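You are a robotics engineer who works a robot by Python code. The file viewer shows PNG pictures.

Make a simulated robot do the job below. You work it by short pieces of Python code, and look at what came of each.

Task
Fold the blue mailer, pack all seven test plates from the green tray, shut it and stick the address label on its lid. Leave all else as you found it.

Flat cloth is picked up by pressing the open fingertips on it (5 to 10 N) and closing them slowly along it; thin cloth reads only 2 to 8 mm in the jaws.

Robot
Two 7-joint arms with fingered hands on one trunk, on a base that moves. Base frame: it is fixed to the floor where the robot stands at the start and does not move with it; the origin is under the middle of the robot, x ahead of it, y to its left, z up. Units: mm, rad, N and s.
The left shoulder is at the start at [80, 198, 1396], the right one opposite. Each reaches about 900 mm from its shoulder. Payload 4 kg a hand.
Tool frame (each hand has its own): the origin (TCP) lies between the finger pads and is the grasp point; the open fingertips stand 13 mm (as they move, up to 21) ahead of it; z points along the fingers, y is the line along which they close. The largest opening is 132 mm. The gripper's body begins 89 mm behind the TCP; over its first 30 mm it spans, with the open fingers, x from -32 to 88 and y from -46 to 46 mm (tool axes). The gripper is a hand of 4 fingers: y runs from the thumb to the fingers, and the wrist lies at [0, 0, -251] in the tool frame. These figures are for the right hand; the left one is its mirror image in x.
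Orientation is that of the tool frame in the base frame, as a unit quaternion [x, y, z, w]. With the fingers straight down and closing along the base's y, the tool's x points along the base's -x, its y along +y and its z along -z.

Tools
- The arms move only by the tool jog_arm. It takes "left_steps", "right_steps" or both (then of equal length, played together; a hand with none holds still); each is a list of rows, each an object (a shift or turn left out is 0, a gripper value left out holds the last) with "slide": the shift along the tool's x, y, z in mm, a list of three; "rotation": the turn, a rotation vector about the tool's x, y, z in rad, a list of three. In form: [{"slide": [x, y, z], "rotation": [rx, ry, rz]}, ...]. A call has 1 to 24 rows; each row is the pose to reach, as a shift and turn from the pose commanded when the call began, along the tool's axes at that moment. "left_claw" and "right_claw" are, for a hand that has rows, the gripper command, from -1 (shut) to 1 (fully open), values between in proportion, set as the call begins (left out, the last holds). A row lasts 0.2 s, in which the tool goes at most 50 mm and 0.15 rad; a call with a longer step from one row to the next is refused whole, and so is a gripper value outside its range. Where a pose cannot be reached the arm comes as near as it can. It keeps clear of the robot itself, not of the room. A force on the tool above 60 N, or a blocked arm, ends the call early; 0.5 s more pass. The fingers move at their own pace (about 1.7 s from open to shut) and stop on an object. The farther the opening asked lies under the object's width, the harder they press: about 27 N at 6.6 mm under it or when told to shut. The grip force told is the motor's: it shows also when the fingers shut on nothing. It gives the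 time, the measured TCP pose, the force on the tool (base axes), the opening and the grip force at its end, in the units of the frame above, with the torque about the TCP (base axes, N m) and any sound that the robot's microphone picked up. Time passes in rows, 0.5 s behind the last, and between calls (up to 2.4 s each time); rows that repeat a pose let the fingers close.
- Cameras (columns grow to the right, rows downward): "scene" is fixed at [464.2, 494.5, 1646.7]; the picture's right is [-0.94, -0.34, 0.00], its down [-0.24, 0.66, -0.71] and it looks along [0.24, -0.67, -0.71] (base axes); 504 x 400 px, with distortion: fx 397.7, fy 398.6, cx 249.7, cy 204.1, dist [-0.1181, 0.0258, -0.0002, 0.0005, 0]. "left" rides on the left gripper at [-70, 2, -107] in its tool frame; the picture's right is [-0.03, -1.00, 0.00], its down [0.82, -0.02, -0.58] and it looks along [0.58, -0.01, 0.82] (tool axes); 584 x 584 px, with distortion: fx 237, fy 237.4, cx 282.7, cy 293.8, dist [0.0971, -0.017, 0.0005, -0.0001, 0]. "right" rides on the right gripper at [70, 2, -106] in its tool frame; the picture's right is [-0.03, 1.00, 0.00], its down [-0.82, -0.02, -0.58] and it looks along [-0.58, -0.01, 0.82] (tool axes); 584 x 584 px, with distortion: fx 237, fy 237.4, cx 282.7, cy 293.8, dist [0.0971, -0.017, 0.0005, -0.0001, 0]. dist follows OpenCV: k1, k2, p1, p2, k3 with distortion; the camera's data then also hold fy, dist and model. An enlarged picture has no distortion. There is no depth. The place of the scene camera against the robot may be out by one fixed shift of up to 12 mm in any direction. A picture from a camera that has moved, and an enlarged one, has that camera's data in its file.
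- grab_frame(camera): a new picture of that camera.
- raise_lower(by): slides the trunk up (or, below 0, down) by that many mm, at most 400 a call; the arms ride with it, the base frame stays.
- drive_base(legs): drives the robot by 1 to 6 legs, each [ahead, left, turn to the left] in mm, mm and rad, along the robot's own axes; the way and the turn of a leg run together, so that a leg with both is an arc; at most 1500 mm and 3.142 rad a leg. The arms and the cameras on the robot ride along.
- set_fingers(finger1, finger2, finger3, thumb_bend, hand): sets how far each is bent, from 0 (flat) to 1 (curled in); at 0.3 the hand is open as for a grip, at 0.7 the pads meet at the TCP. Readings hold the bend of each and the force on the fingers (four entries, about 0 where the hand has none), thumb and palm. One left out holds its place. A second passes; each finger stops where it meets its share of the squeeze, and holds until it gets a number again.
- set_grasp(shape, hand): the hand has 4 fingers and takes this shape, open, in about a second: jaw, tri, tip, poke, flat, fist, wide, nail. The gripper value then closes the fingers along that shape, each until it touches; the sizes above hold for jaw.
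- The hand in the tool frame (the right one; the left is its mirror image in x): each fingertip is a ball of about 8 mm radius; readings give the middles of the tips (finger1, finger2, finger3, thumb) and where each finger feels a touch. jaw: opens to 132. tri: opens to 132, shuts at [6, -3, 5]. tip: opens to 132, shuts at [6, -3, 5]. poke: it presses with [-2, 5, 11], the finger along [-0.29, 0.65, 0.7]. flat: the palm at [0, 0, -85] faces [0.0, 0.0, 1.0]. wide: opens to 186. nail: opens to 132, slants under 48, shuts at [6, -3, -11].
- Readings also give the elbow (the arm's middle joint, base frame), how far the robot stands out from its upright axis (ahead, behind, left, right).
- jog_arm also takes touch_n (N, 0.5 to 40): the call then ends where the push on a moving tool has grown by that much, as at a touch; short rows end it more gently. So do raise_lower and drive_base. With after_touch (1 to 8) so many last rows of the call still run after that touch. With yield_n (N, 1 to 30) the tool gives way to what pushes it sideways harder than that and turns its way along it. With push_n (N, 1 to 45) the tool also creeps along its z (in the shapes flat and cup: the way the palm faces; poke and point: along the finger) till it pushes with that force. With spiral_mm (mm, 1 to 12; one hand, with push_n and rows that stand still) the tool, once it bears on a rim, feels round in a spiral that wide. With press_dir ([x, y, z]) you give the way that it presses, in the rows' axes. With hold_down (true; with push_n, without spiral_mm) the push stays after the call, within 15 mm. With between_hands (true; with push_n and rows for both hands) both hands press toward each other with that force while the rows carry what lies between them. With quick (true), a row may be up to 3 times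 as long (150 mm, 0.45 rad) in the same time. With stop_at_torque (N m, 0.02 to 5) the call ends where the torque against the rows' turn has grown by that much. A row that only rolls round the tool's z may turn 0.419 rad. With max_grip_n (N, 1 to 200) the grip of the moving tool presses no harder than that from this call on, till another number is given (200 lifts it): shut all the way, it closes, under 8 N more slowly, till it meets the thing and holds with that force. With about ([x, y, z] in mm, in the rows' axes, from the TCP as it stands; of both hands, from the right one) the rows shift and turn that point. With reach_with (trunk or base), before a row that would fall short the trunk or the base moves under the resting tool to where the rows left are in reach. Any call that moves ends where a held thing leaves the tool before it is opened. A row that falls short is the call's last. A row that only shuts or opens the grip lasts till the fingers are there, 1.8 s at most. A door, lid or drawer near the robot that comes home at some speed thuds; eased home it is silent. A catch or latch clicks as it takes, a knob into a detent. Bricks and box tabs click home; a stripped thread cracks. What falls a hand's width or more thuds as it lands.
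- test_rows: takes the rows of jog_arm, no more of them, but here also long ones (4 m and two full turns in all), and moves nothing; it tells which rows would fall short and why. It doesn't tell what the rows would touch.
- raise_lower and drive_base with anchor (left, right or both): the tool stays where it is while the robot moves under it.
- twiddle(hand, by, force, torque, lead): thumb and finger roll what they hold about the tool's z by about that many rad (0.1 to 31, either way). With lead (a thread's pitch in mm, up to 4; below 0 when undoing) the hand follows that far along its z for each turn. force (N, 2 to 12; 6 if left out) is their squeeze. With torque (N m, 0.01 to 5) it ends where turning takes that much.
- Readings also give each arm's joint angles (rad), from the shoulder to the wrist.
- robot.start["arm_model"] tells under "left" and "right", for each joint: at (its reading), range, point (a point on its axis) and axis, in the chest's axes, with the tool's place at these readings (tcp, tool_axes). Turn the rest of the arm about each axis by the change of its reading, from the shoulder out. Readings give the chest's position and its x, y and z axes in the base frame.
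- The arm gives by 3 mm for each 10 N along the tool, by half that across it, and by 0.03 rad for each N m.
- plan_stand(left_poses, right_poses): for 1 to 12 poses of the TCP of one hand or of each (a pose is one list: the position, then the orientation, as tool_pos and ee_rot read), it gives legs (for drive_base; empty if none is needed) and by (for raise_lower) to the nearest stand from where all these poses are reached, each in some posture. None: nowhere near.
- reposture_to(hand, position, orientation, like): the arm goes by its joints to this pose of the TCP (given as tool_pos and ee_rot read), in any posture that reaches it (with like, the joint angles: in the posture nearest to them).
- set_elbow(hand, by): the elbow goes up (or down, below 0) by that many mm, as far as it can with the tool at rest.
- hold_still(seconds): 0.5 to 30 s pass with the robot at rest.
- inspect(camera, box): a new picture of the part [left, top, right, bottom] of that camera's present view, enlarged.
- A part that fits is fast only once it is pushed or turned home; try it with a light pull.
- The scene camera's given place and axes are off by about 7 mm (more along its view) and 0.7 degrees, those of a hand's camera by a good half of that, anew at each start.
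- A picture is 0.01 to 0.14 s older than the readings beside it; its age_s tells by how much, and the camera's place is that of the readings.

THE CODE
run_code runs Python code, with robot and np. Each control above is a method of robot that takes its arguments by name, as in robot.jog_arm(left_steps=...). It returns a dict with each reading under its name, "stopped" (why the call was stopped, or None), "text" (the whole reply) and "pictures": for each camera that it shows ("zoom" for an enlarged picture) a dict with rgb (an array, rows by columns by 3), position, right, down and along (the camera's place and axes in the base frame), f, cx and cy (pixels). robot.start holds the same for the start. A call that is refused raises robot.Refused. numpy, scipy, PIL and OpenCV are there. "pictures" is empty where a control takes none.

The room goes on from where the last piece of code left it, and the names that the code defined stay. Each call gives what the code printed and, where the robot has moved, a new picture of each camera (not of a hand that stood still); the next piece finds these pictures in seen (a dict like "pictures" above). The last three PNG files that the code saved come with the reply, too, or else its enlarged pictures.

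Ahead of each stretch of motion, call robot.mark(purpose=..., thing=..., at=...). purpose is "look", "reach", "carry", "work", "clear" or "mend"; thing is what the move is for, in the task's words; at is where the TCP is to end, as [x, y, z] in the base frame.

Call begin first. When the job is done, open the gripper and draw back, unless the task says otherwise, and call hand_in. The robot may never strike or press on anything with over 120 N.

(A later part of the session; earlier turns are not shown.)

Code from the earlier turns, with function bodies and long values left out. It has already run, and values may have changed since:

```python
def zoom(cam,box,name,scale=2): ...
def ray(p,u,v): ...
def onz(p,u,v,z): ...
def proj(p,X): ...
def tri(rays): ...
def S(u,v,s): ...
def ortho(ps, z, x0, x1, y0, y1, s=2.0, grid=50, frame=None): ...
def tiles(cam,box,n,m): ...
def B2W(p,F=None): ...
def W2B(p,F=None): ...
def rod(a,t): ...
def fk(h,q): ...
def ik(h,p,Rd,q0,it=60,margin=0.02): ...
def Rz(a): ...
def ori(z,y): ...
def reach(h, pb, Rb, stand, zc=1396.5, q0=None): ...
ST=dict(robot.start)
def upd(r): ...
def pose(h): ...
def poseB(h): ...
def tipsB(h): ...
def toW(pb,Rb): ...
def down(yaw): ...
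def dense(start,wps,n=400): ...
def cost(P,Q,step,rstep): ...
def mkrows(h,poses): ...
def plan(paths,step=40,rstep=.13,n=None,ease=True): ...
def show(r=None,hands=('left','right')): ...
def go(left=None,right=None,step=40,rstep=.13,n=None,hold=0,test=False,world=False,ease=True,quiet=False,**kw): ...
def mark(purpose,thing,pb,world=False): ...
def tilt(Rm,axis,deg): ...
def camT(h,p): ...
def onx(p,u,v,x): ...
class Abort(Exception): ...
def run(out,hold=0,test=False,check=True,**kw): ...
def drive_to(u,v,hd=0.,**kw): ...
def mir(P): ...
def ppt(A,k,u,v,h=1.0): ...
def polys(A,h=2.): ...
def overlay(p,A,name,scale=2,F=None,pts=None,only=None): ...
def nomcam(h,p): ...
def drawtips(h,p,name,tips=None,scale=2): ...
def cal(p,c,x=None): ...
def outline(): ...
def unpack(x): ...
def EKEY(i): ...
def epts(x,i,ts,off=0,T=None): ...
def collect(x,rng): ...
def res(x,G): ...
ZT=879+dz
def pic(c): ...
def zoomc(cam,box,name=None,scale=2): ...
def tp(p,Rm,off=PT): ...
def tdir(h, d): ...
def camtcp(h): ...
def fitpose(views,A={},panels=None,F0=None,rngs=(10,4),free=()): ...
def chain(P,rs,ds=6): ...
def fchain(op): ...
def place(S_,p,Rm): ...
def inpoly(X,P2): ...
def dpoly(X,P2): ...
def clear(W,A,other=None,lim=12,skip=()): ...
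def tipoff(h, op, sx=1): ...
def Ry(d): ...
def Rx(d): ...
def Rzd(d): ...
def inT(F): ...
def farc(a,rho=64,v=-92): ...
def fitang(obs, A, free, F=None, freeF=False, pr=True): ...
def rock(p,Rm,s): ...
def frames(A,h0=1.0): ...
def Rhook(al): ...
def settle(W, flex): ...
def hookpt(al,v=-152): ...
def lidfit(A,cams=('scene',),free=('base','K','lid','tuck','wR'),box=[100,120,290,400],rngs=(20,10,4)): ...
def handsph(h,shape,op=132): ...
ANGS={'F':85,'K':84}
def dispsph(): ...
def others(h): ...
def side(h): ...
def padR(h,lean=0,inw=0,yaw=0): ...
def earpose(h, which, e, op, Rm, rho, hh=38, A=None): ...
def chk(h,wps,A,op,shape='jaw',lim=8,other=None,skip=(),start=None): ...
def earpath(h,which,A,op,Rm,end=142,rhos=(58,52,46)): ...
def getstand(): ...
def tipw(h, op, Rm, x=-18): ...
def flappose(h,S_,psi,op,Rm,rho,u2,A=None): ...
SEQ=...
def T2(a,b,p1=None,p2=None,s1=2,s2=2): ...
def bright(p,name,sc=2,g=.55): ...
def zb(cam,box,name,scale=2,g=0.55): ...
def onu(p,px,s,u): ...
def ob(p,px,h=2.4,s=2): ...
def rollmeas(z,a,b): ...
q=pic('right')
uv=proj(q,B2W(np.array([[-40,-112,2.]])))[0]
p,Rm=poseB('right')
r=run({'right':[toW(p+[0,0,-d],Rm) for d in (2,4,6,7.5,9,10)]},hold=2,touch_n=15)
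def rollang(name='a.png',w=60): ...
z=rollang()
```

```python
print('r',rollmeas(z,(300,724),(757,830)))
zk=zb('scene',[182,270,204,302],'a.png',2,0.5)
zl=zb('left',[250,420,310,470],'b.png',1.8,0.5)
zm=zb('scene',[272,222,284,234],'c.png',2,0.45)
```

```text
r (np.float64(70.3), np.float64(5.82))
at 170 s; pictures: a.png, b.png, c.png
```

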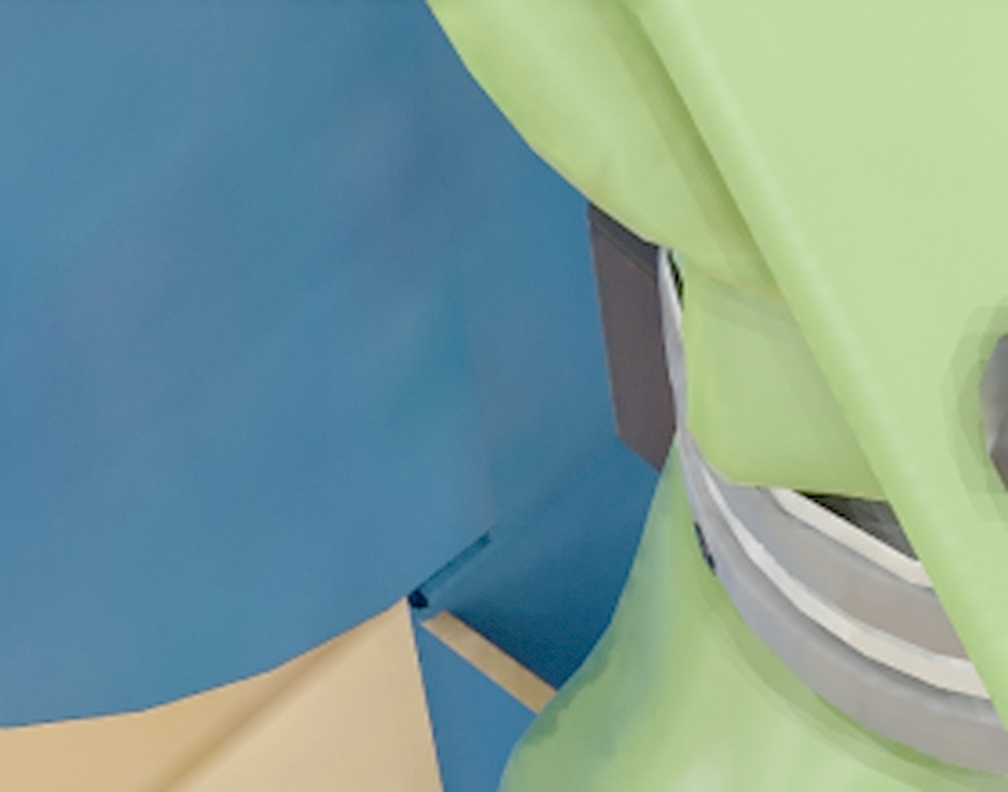

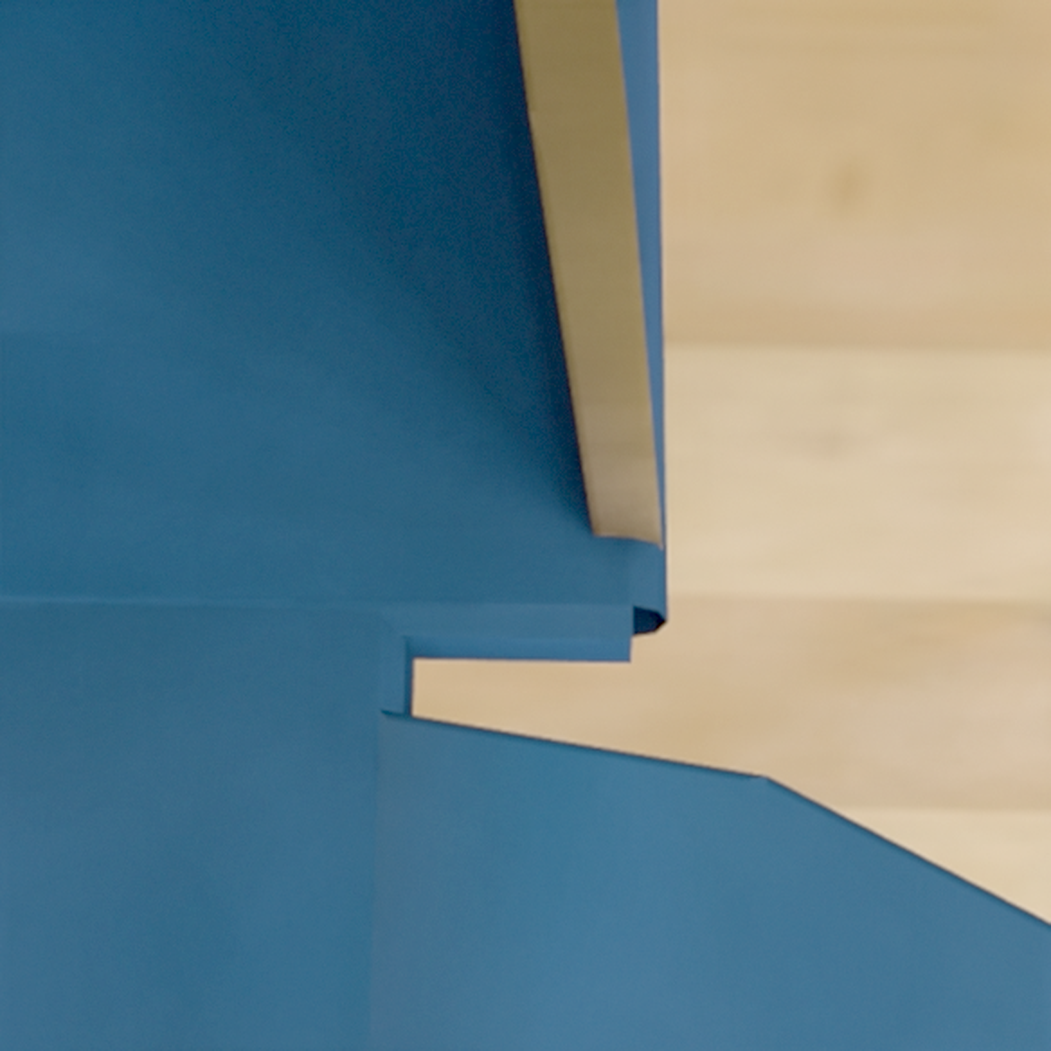

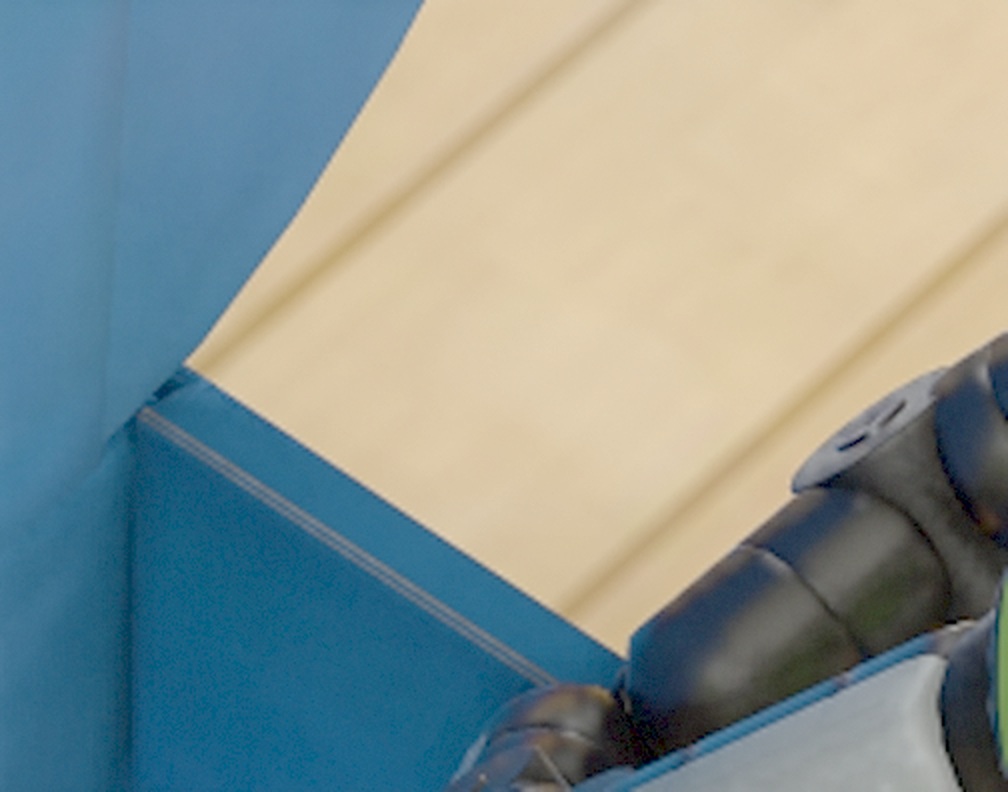

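```python
zs=zoomc('scene',[130,270,270,400]);pl=pic('left')
f_,a_=fitpose([zs,pl],ANGS,panels=('IL','SL'),rngs=(8,4));inT(f_)
c1,d1=ray(zk,*S(418,600,2));c2,d2=ray(zl,*S(645,620,1.8))
def tri2(c1,d1,c2,d2):
    t=np.linalg.lstsq(np.c_[d1,-d2],c2-c1,rcond=None)[0];a,b=c1+d1*t[0],c2+d2*t[1];return (a+b)/2,np.linalg.norm(a-b)
X,e=tri2(c1,d1,c2,d2);print(W2B(X,f_).round(1),e)
fitang([(zk,(418,600),2,'K',(159.9,117.9,1))],ANGS,['K'],F=f_)
zs2=zoomc('scene',[276,254,286,263])
print('slot',[W2B(onz(zs2,*S(*px,2),ZT+2.4),f_).round(1) for px in((170,305),(474,518))])
fitang([(zm,(107,440),2,'K',(159.9,-109.5,2.2))],ANGS,['K'],F=f_)
fitang([(zk,(492,541),2,'K',(159.9,109.5,2.2))],ANGS,['K'],F=f_);
```

```text
fit 4 edges rms 0.35 shift [3.3 1.2] turn deg -0.78 {}
table frame [46.2 73.1] 0.65
[ 76.  118.3  82. ] 2.012911320480893
{'K': 91.8} res [0.6] 
slot [array([  56.9, -111.9,    2.4]), array([  24.3, -112. ,    2.4])]
{'K': 91.2} res [2.] 
{'K': 91.1} res [0.1]
at 170 s; pictures: 491_zoom.png, 493_zoom.png
```

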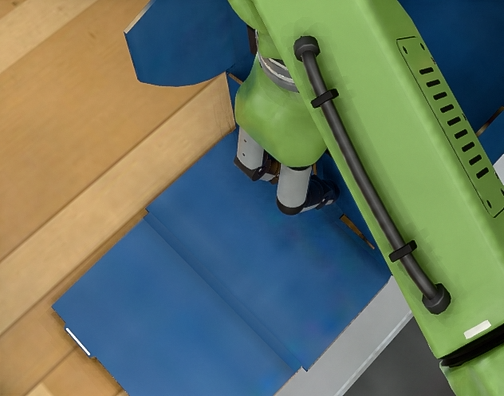

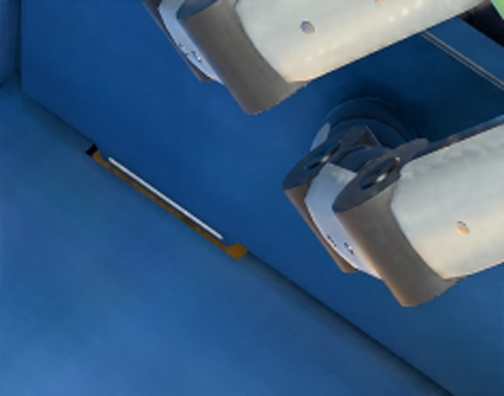

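```python
BF=f_
pR_,RR=poseB('right');pL_,RL=poseB('left')
mark('mend','back wall of the blue mailer: ease it from under the roll',pL_+[1,0,1])
WR=[toW(pR_+[0,0,d],RR) for d in (12,24,32,34,34)]
WL=[toW(pL_+[du,0,d],Ry(-a)@RL) for du,d,a in ((0,1,0),(0,4,0),(0.5,7,1.5),(1,8.5,4),(1,9,4.8))]
r=run({'right':WR,'left':WL});show(r)
print(tipsB('right').round(1),tipsB('left').round(1))
zk=zb('scene',[182,270,204,302],'a.png',2,0.5);z=rollang('b.png');zm=zb('scene',[272,222,284,234],'c.png',2,0.45)
```

```text
stopped: None | t 171.7
  > left joints allow a turn about the tool's z of: [4.189, -2.094]
  > right joints allow a turn about the tool's z of: [1.745, -4.363]
left B [  0.5 113.5  39.7] z [ 0.1  0.  -1. ] y [ 0.01 -1.   -0.  ] F [-0.1 -0.7  3.2] open 1.9 ff [10.9, 10.3, 10.5, 0.1, 11.1, 0.0] q [-0.28 -0.12  0.46  1.66  2.17  2.44  0.93]
right B [   5.  -114.6   80.2] z [ 0.57  0.01 -0.82] y [-0.01  1.   -0.  ] F [1.1 0.9 2.2] open 10.3 ff [1.8, 0.0, 6.6, 0.0, 0.1, 0.0] q [-0.26 -0.46  0.44  2.02  2.5   1.69  1.26]
[[  -7.2 -106.5   65.7]
 [  22.1 -105.    86.9]
 [  16.9 -116.1   94.3]
 [  -7.7 -131.    64.7]] [[-17.  107.   33.7]
 [ 18.6 106.6  37.6]
 [ 18.9 121.7  38.6]
 [-17.4 119.5  34.6]]
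at 172 s; pictures: scene, right, left, a.png, b.png, c.png
```

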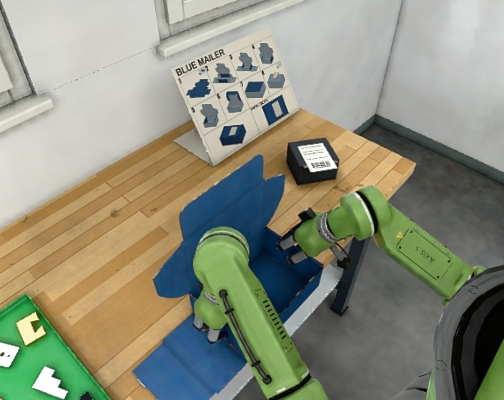

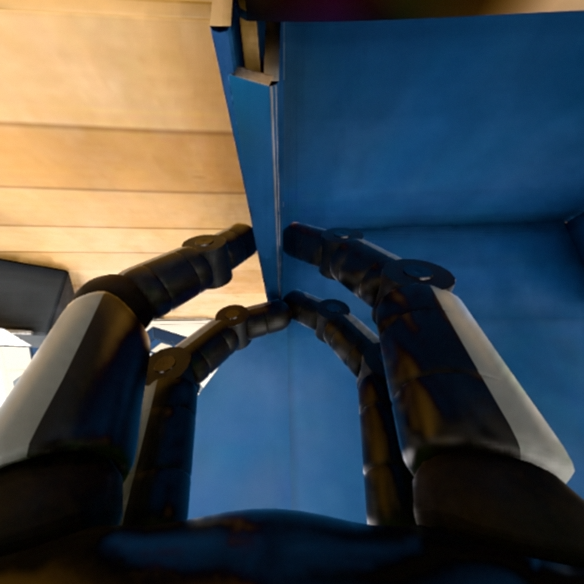

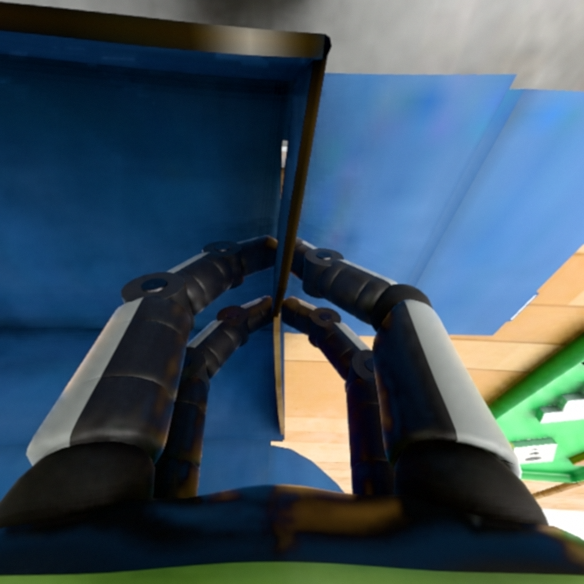

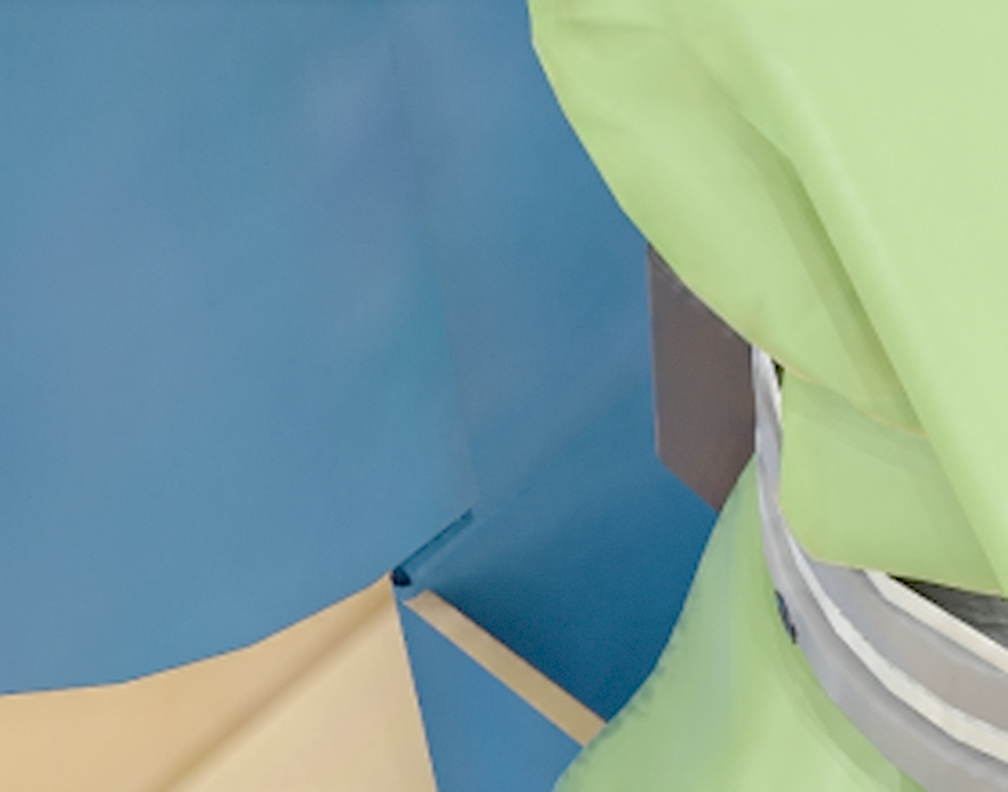

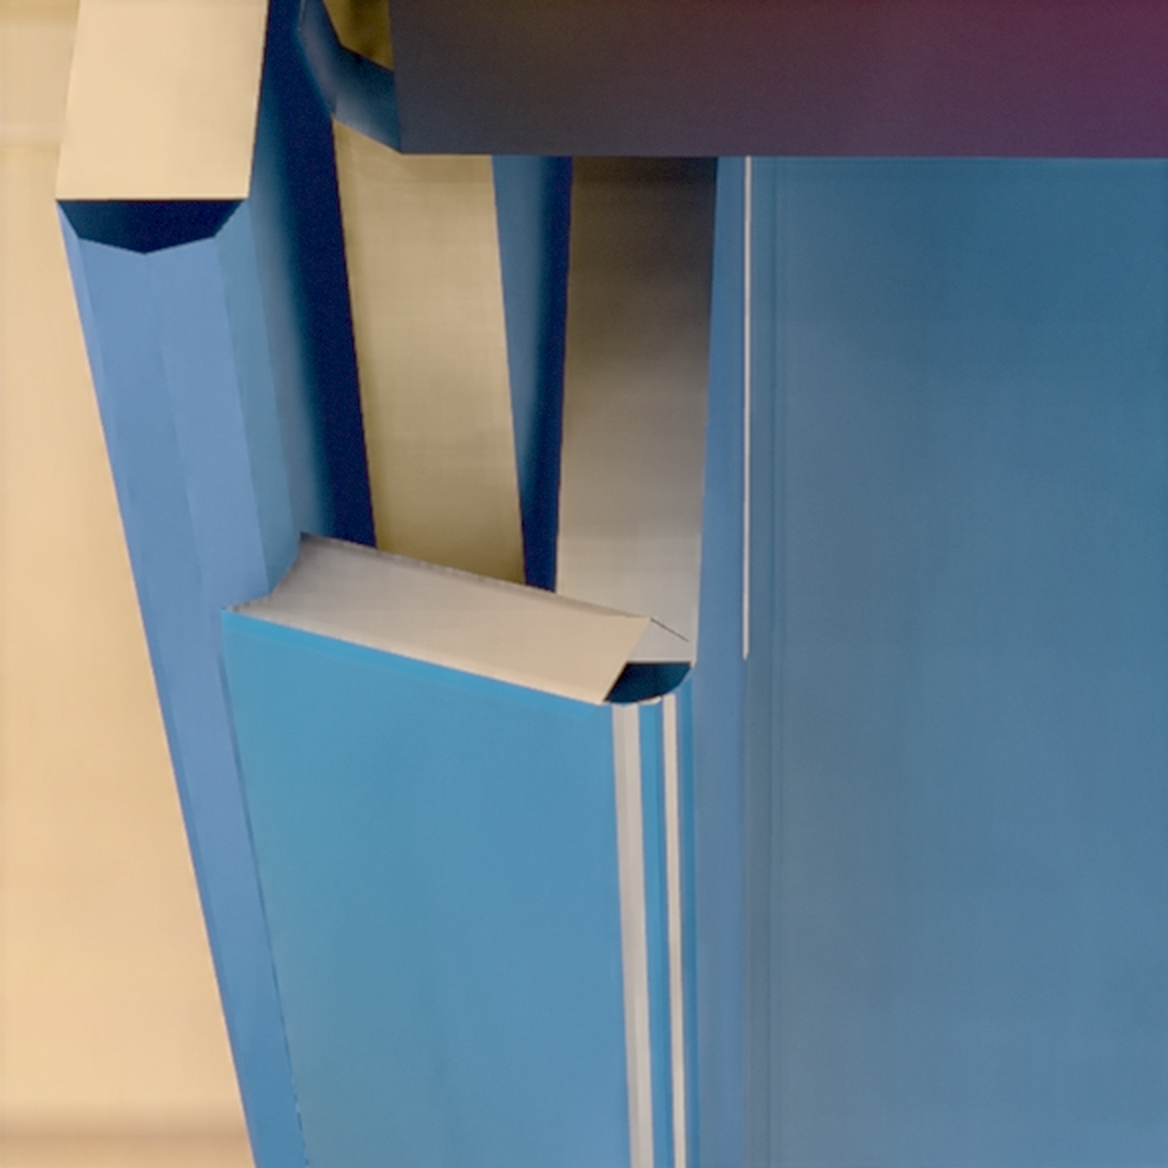

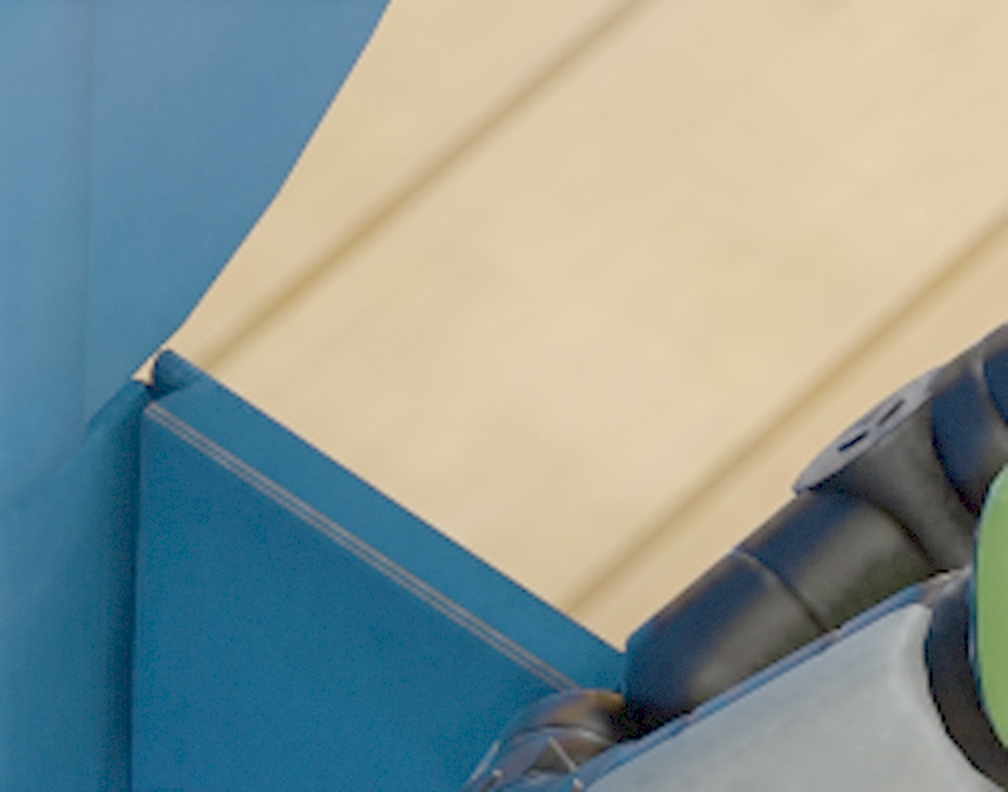

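```python
print('r',rollmeas(z,(222,612),(603,703)))
p,Rm=poseB('right')
mark('work','right inner flap: tabs into the slots',p+[0,0,-6])
r=run({'right':[toW(p+[0,-0.7,-d],Rm) for d in (4,8,12,16,20,23,26,27)]},touch_n=40,hold=1);show(r)
print(tipsB('right').round(1),ST.get('right_touch'),ST['right_bend'])
z=rollang();zz=zb('scene',[276,254,286,263],'b.png',2,0.45);zb('right',[230,200,350,350],'c.png',1.6);
```

```text
r (np.float64(69.3), np.float64(6.01))
stopped: None | t 173.6
  > right joints allow a turn about the tool's z of: [1.745, -4.363]
  > heard: click, click
left B [ -0.8 111.8  38.9] z [ 0.1  -0.   -0.99] y [ 0.01 -1.    0.  ] F [2.7 0.7 2. ] open 1.9 ff [10.9, 10.3, 10.6, 0.1, 11.0, 0.1] q [-0.28 -0.12  0.45  1.66  2.18  2.43  0.94]
right B [   9.6 -113.7   72.6] z [ 0.6   0.01 -0.8 ] y [-0.01  1.   -0.  ] F [ 0.3  0.  33.7] open 10.2 ff [3.2, 6.8, 28.7, 0.0, 0.0, 0.1] q [-0.26 -0.46  0.4   2.01  2.54  1.59  1.3 ]
[[  -2.  -105.6   57.7]
 [  25.9 -105.5   81. ]
 [  17.8 -114.9   92.1]
 [  -2.5 -130.1   56.6]] [[17.9, 3.1, 4.7], [-18.1, 3.5, 3.1], [-14.0, -2.8, -3.5], None] [0.7, 0.71, 0.78, 0.65]
at 174 s; pictures: scene, right, a.png, b.png, c.png
```

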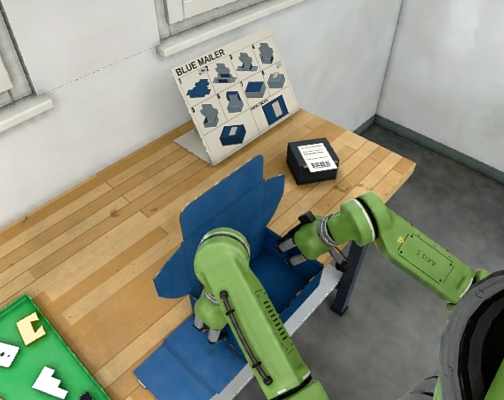

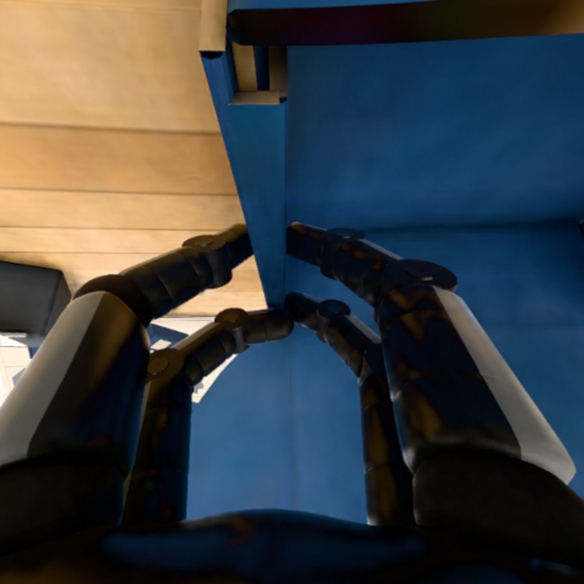

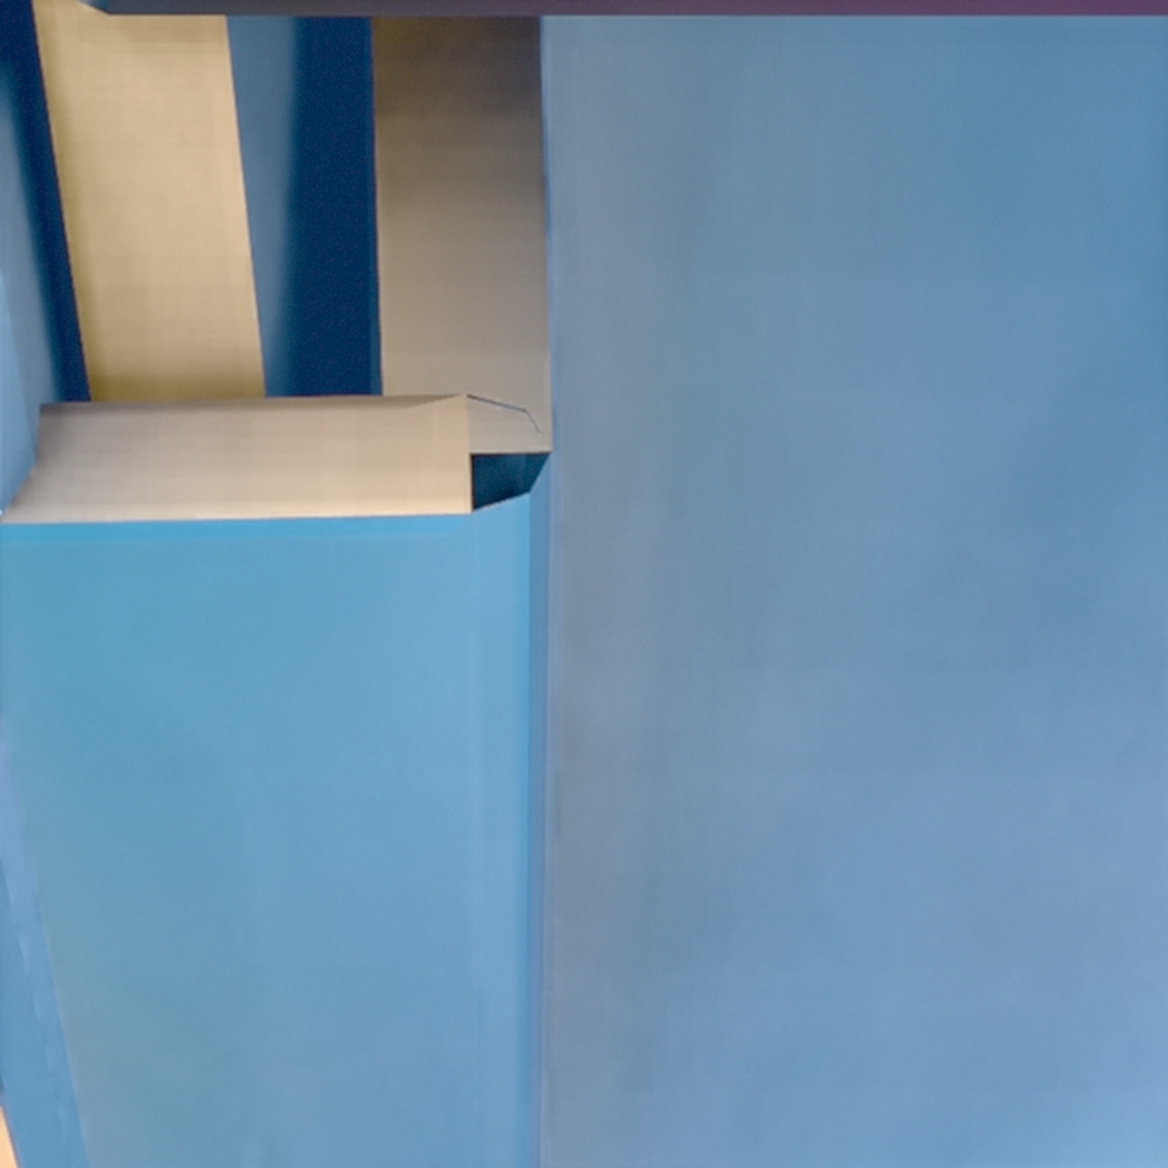

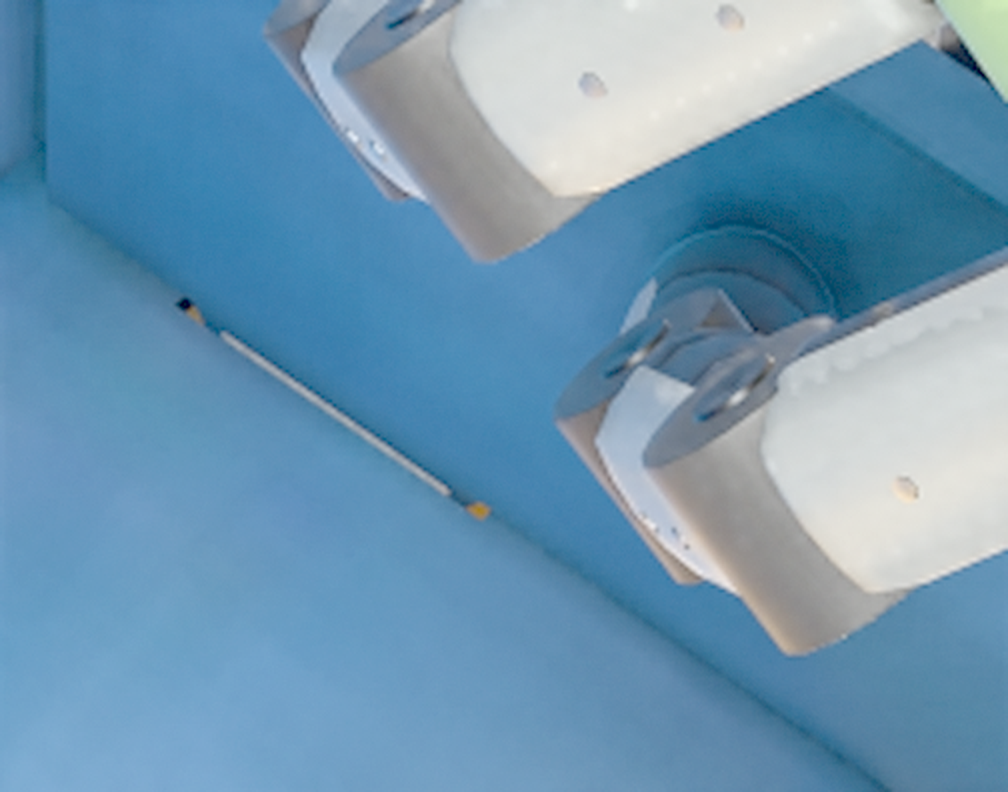

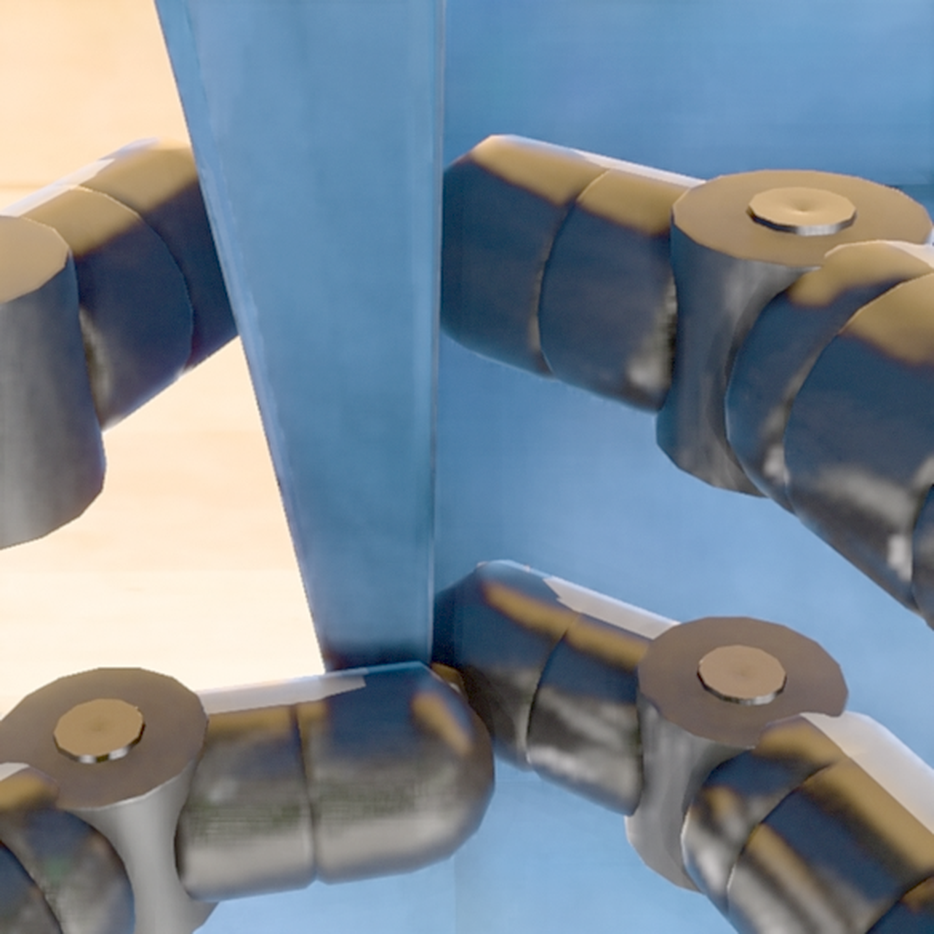

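```python
ANGS.update(F=87.5,K=88,lid=0.5,SR=90,rR=91,IR=89,eFL=94,eKL=92,eFR=90,eKR=90)
h='left';R8=padR(h,8)
LT=[(np.array(t)-tipw(h,186,R8),R8) for t in ((-58,306,22),(-58,305,-5),(-59,298,-15),(-59,284,-15))]
print([p.round() for p,_ in LT])
wL1=[((0,115,60),padR(h,6)),((-3,118,98),R8),((-15,165,112),R8)]
wL2=[((-45,280,100),R8),((-68,385,62),R8)]+LT
R3=padR('right',3)
wR1=[((5,-114,95),padR('right',28)),((5,-108,112),padR('right',15)),((8,-70,116),padR('right',6))]
wR2=[((10,-50,95),R3),((10,-48,24),R3)]
go(left=wL1+wL2,right=wR1+wR2,test=True)
chk('left',wL1,ANGS,50,other={});chk('left',wL2,ANGS,186,start=(np.array(wL1[-1][0],float),R8),other={})
chk('right',wR1+wR2,ANGS,20,other={},start=(np.array([5,-114,84.]),padR('right',35)))
# roll path
FPL=[flappose(h,S_,psi,op,padR(h,ln,iw),rho,u2)[:2] for S_,psi,op,ln,iw,rho,u2 in SEQ[:5]+[(60,16,120,9,8,55,15),(75,16,66,10,16,50,18),(90,16,46,10,20,48,18),(90,35,46,9,20,48,18),(90,55,46,7,20,47,18)]]
def outer(v,hh,ln,iw,op=46):
    Rm=padR('left',ln,iw);ty,tz=fchain(op)[3];return (np.array([0,v,hh])-Rm@np.array([0,-ty,tz]),Rm)
FPL2=[outer(130,88,5,20),outer(128,70,4,18),outer(128,58,3,8),outer(128,45,2,0)]
for p,Rm in FPL+FPL2: print(p.round(0),end=' ')
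ty,tz=fchain(46)[3];print(ty,tz,[(p+Rm@np.array([0,ty,tz])).round() for p,Rm in FPL[-2:]+FPL2],[(p+Rm@np.array([0,-ty,tz])).round() for p,Rm in FPL[-2:]])
st=getstand();q0=ST['left_joint angles']
for p,Rm in LT[-1:]+FPL+FPL2:
    q0,e,a=reach('left',p,Rm,st,1392,q0);print(round(e,1),round(a,2),end=' | ')
```

```text
[array([-74., 408.,   7.]), array([-74., 407., -20.]), array([-75., 400., -30.]), array([-75., 386., -30.])]
TEST 13 rows: every row is in reach
closest: {}
closest: {'f2-IL': (1, [-75.0, 386.0, -30.0])}
closest: {'f3-SR': (6, [5.0, -114.0, 84.0]), 'f3-rR': (6, [5.0, -114.0, 84.0]), 'th-eFR': (5, [5.0, -114.0, 84.0]), 'th-SR': (3, [5.0, -113.0, 97.0]), 'th-rR': (3, [5.0, -113.0, 97.0]), 'f3-IR': (6, [10.0, -48.0, 40.0]), 'th-IR': (6, [10.0, -48.0, 40.0]), 'f1-base': (8, [10.0, -48.0, 24.0]), 'th-base': (8, [10.0, -48.0, 24.0])}
[-75. 380. -26.] [-75. 377.   1.] [-66. 370.  29.] [-41. 349.  65.] [-11. 320.  94.] [ -2. 260. 120.] [  1. 200. 127.] [  1. 150. 130.] [  1. 132. 127.] [  1. 117. 118.] [ -1. 103. 103.] [ -1. 100.  84.] [-0. 98. 67.] [-0. 97. 50.] 31.0 5.164285714285715 [array([  0., 101., 132.]), array([  0.,  86., 124.]), array([ -2.,  72., 109.]), array([-1., 69., 89.]), array([-0., 67., 67.]), array([-0., 66., 45.])] [array([  4., 159., 112.]), array([  3., 144., 103.])]
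0.0 0.0 | 0.1 0.0 | 0.0 0.0 | 0.0 0.0 | 0.0 0.0 | 0.0 0.0 | 0.1 0.0 | 0.0 0.0 | 0.1 0.0 | 0.0 0.0 | 0.0 0.0 | 0.0 0.0 | 0.0 0.0 | 0.0 0.0 | 0.0 0.0 |
at 174 s; pictures: scene
```

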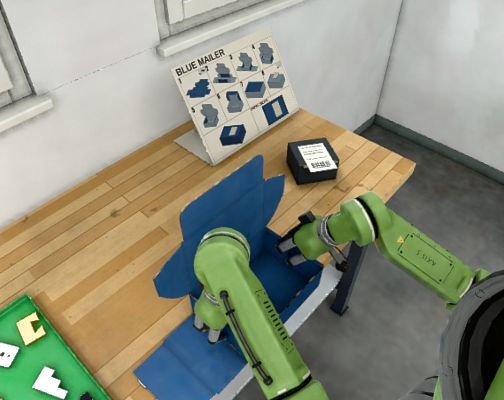

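```python
def offs(w,d): return [(np.array(p,float)+d,Rm) for p,Rm in w]
p,Rm=poseB('right')
wR1=[(p+[0,0.5,19],Rm),(p+[3,1.5,32],Rm)]+offs([((5,-112,100),padR('right',28)),((5,-106,115),padR('right',15)),((8,-70,118),padR('right',6))],[4,0,17.5])
mark('clear','right wall and left ears of the blue mailer',(8,-70,118))
r=go(left=[(poseB('left')[0]+[0,0,1],poseB('left')[1])]+wL1,right=wR1,left_claw=2*50/186-1,max_grip_n=200,n=9,step=30)
zs=zoomc('scene',[125,150,345,400]);overlay(zs,ANGS,'a.png',2.4)
```

```text
stopped: stopped in row 9 (right hand): the held thing left the tool; the commanded pose is now the measured one | t 176.0
  > left joints allow a turn about the tool's z of: [4.014, -2.443]
  > right joints allow a turn about the tool's z of: [2.443, -4.014]
  > stopped in row 9 (right hand): the held thing left the tool; the commanded pose is now the measured one
left B [-14.2 159.7 108.3] z [ 0.13 -0.   -0.99] y [-0. -1.  0.] F [0.1 0.4 0.2] open 48.7 ff [0.0, 0.0, 0.1, 0.0, 0.1, 0.0] q [-0.16 -0.3   0.73  1.71  2.    2.66  0.62]
right B [  9.6 -81.5 116. ] z [ 0.1  0.  -1. ] y [0. 1. 0.] F [ 0.6 -0.4 -0.5] open 9.4 ff [0.0, 0.0, 0.0, 0.1, 0.0, 0.0] q [-0.28 -0.18  0.79  1.5   1.97  2.69  0.67]
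at 177 s; pictures: scene, right, left, a.png
```

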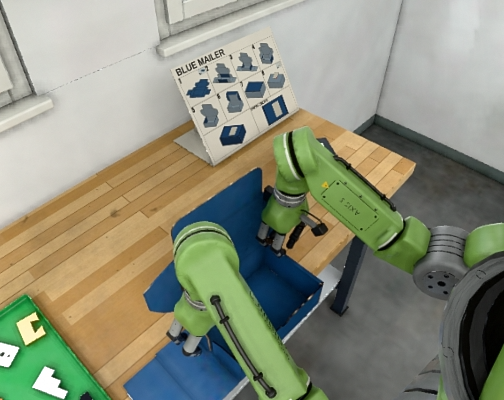

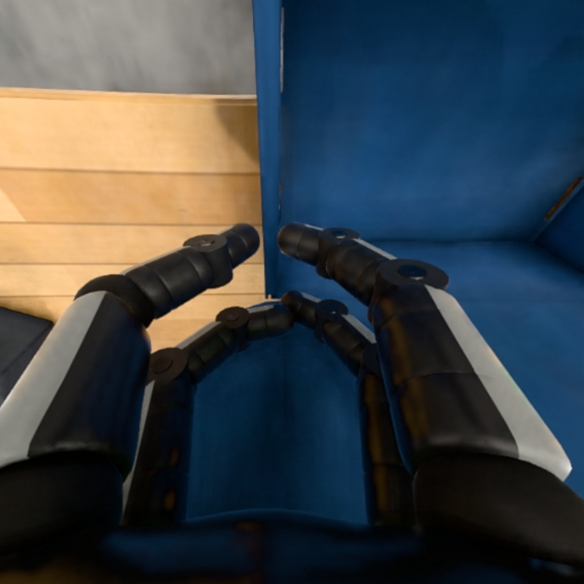

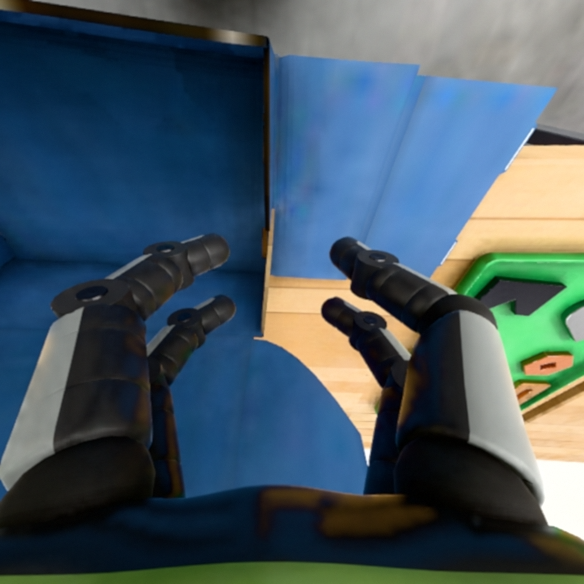

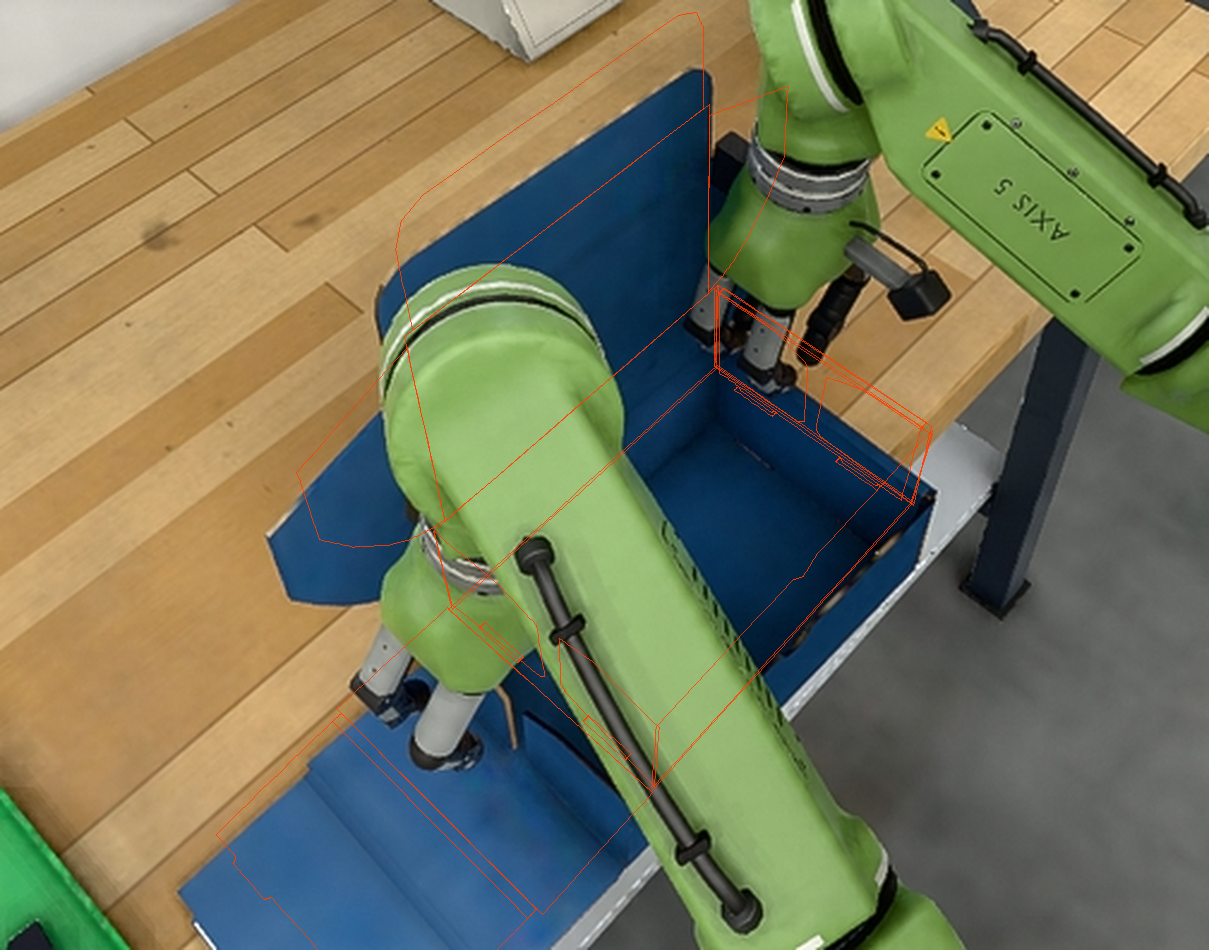

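```python
pl=pic('left');pr_=pic('right')
obs=[(zs,(178,892),2.4,'IL',(73,286.2,2)),(zs,(307,767),2.4,'SL',(79.9,201.3,2)),(zs,(932,492),2.4,'F',(-158.9,-117.9,1)),(pl,(556,88),1,'IL',(-73,286.2,2)),(pl,(419,65),1,'SL',(-79.9,201.3,2)),(pl,(266,40),1,'F',(-158.9,117.9,1)),(pl,(262,336),1,'K',(159.9,117.9,1)),(zs,(268,538),2.4,'wL',(282.2,180.6,2)),(zs,(290,600),2.4,'wL',(226,180.6,2)),(zs,(514,746),2.4,'eKL',(85.8,192.4,1))]
a,f=fitang(obs,ANGS,['F','K','lid','eKL'],freeF=True);inT(f)
f,a=fitpose([zs,pl],a,panels=('IL','SL','tuck','lid','wL'),F0=f,free=('lid','wL','tuck'),rngs=(6,4));inT(f)
overlay(zs,a,'a.png',2.4,F=f);overlay(pl,a,'b.png',2,F=f)
zb('scene',[272,262,322,302],'c.png',2,0.45);
```

```text
{'F': 88.0, 'K': 89.5, 'lid': -0.0, 'eKL': 89.0} res [0.8 1.4 2.1 0.7 1.3 1.5 1.2 0.6 1.1 0.9] [ -5.8  38.5 -37.4]
table frame [ 26.  106.4] -1.49
fit 6 edges rms 0.12 shift [-1.7 -0. ] turn deg -0.34 {'lid': np.float64(-1.3), 'wL': np.float64(0.7), 'tuck': np.float64(4.2)}
table frame [ 24.4 105.7] -1.83
at 177 s; pictures: a.png, b.png, c.png
```

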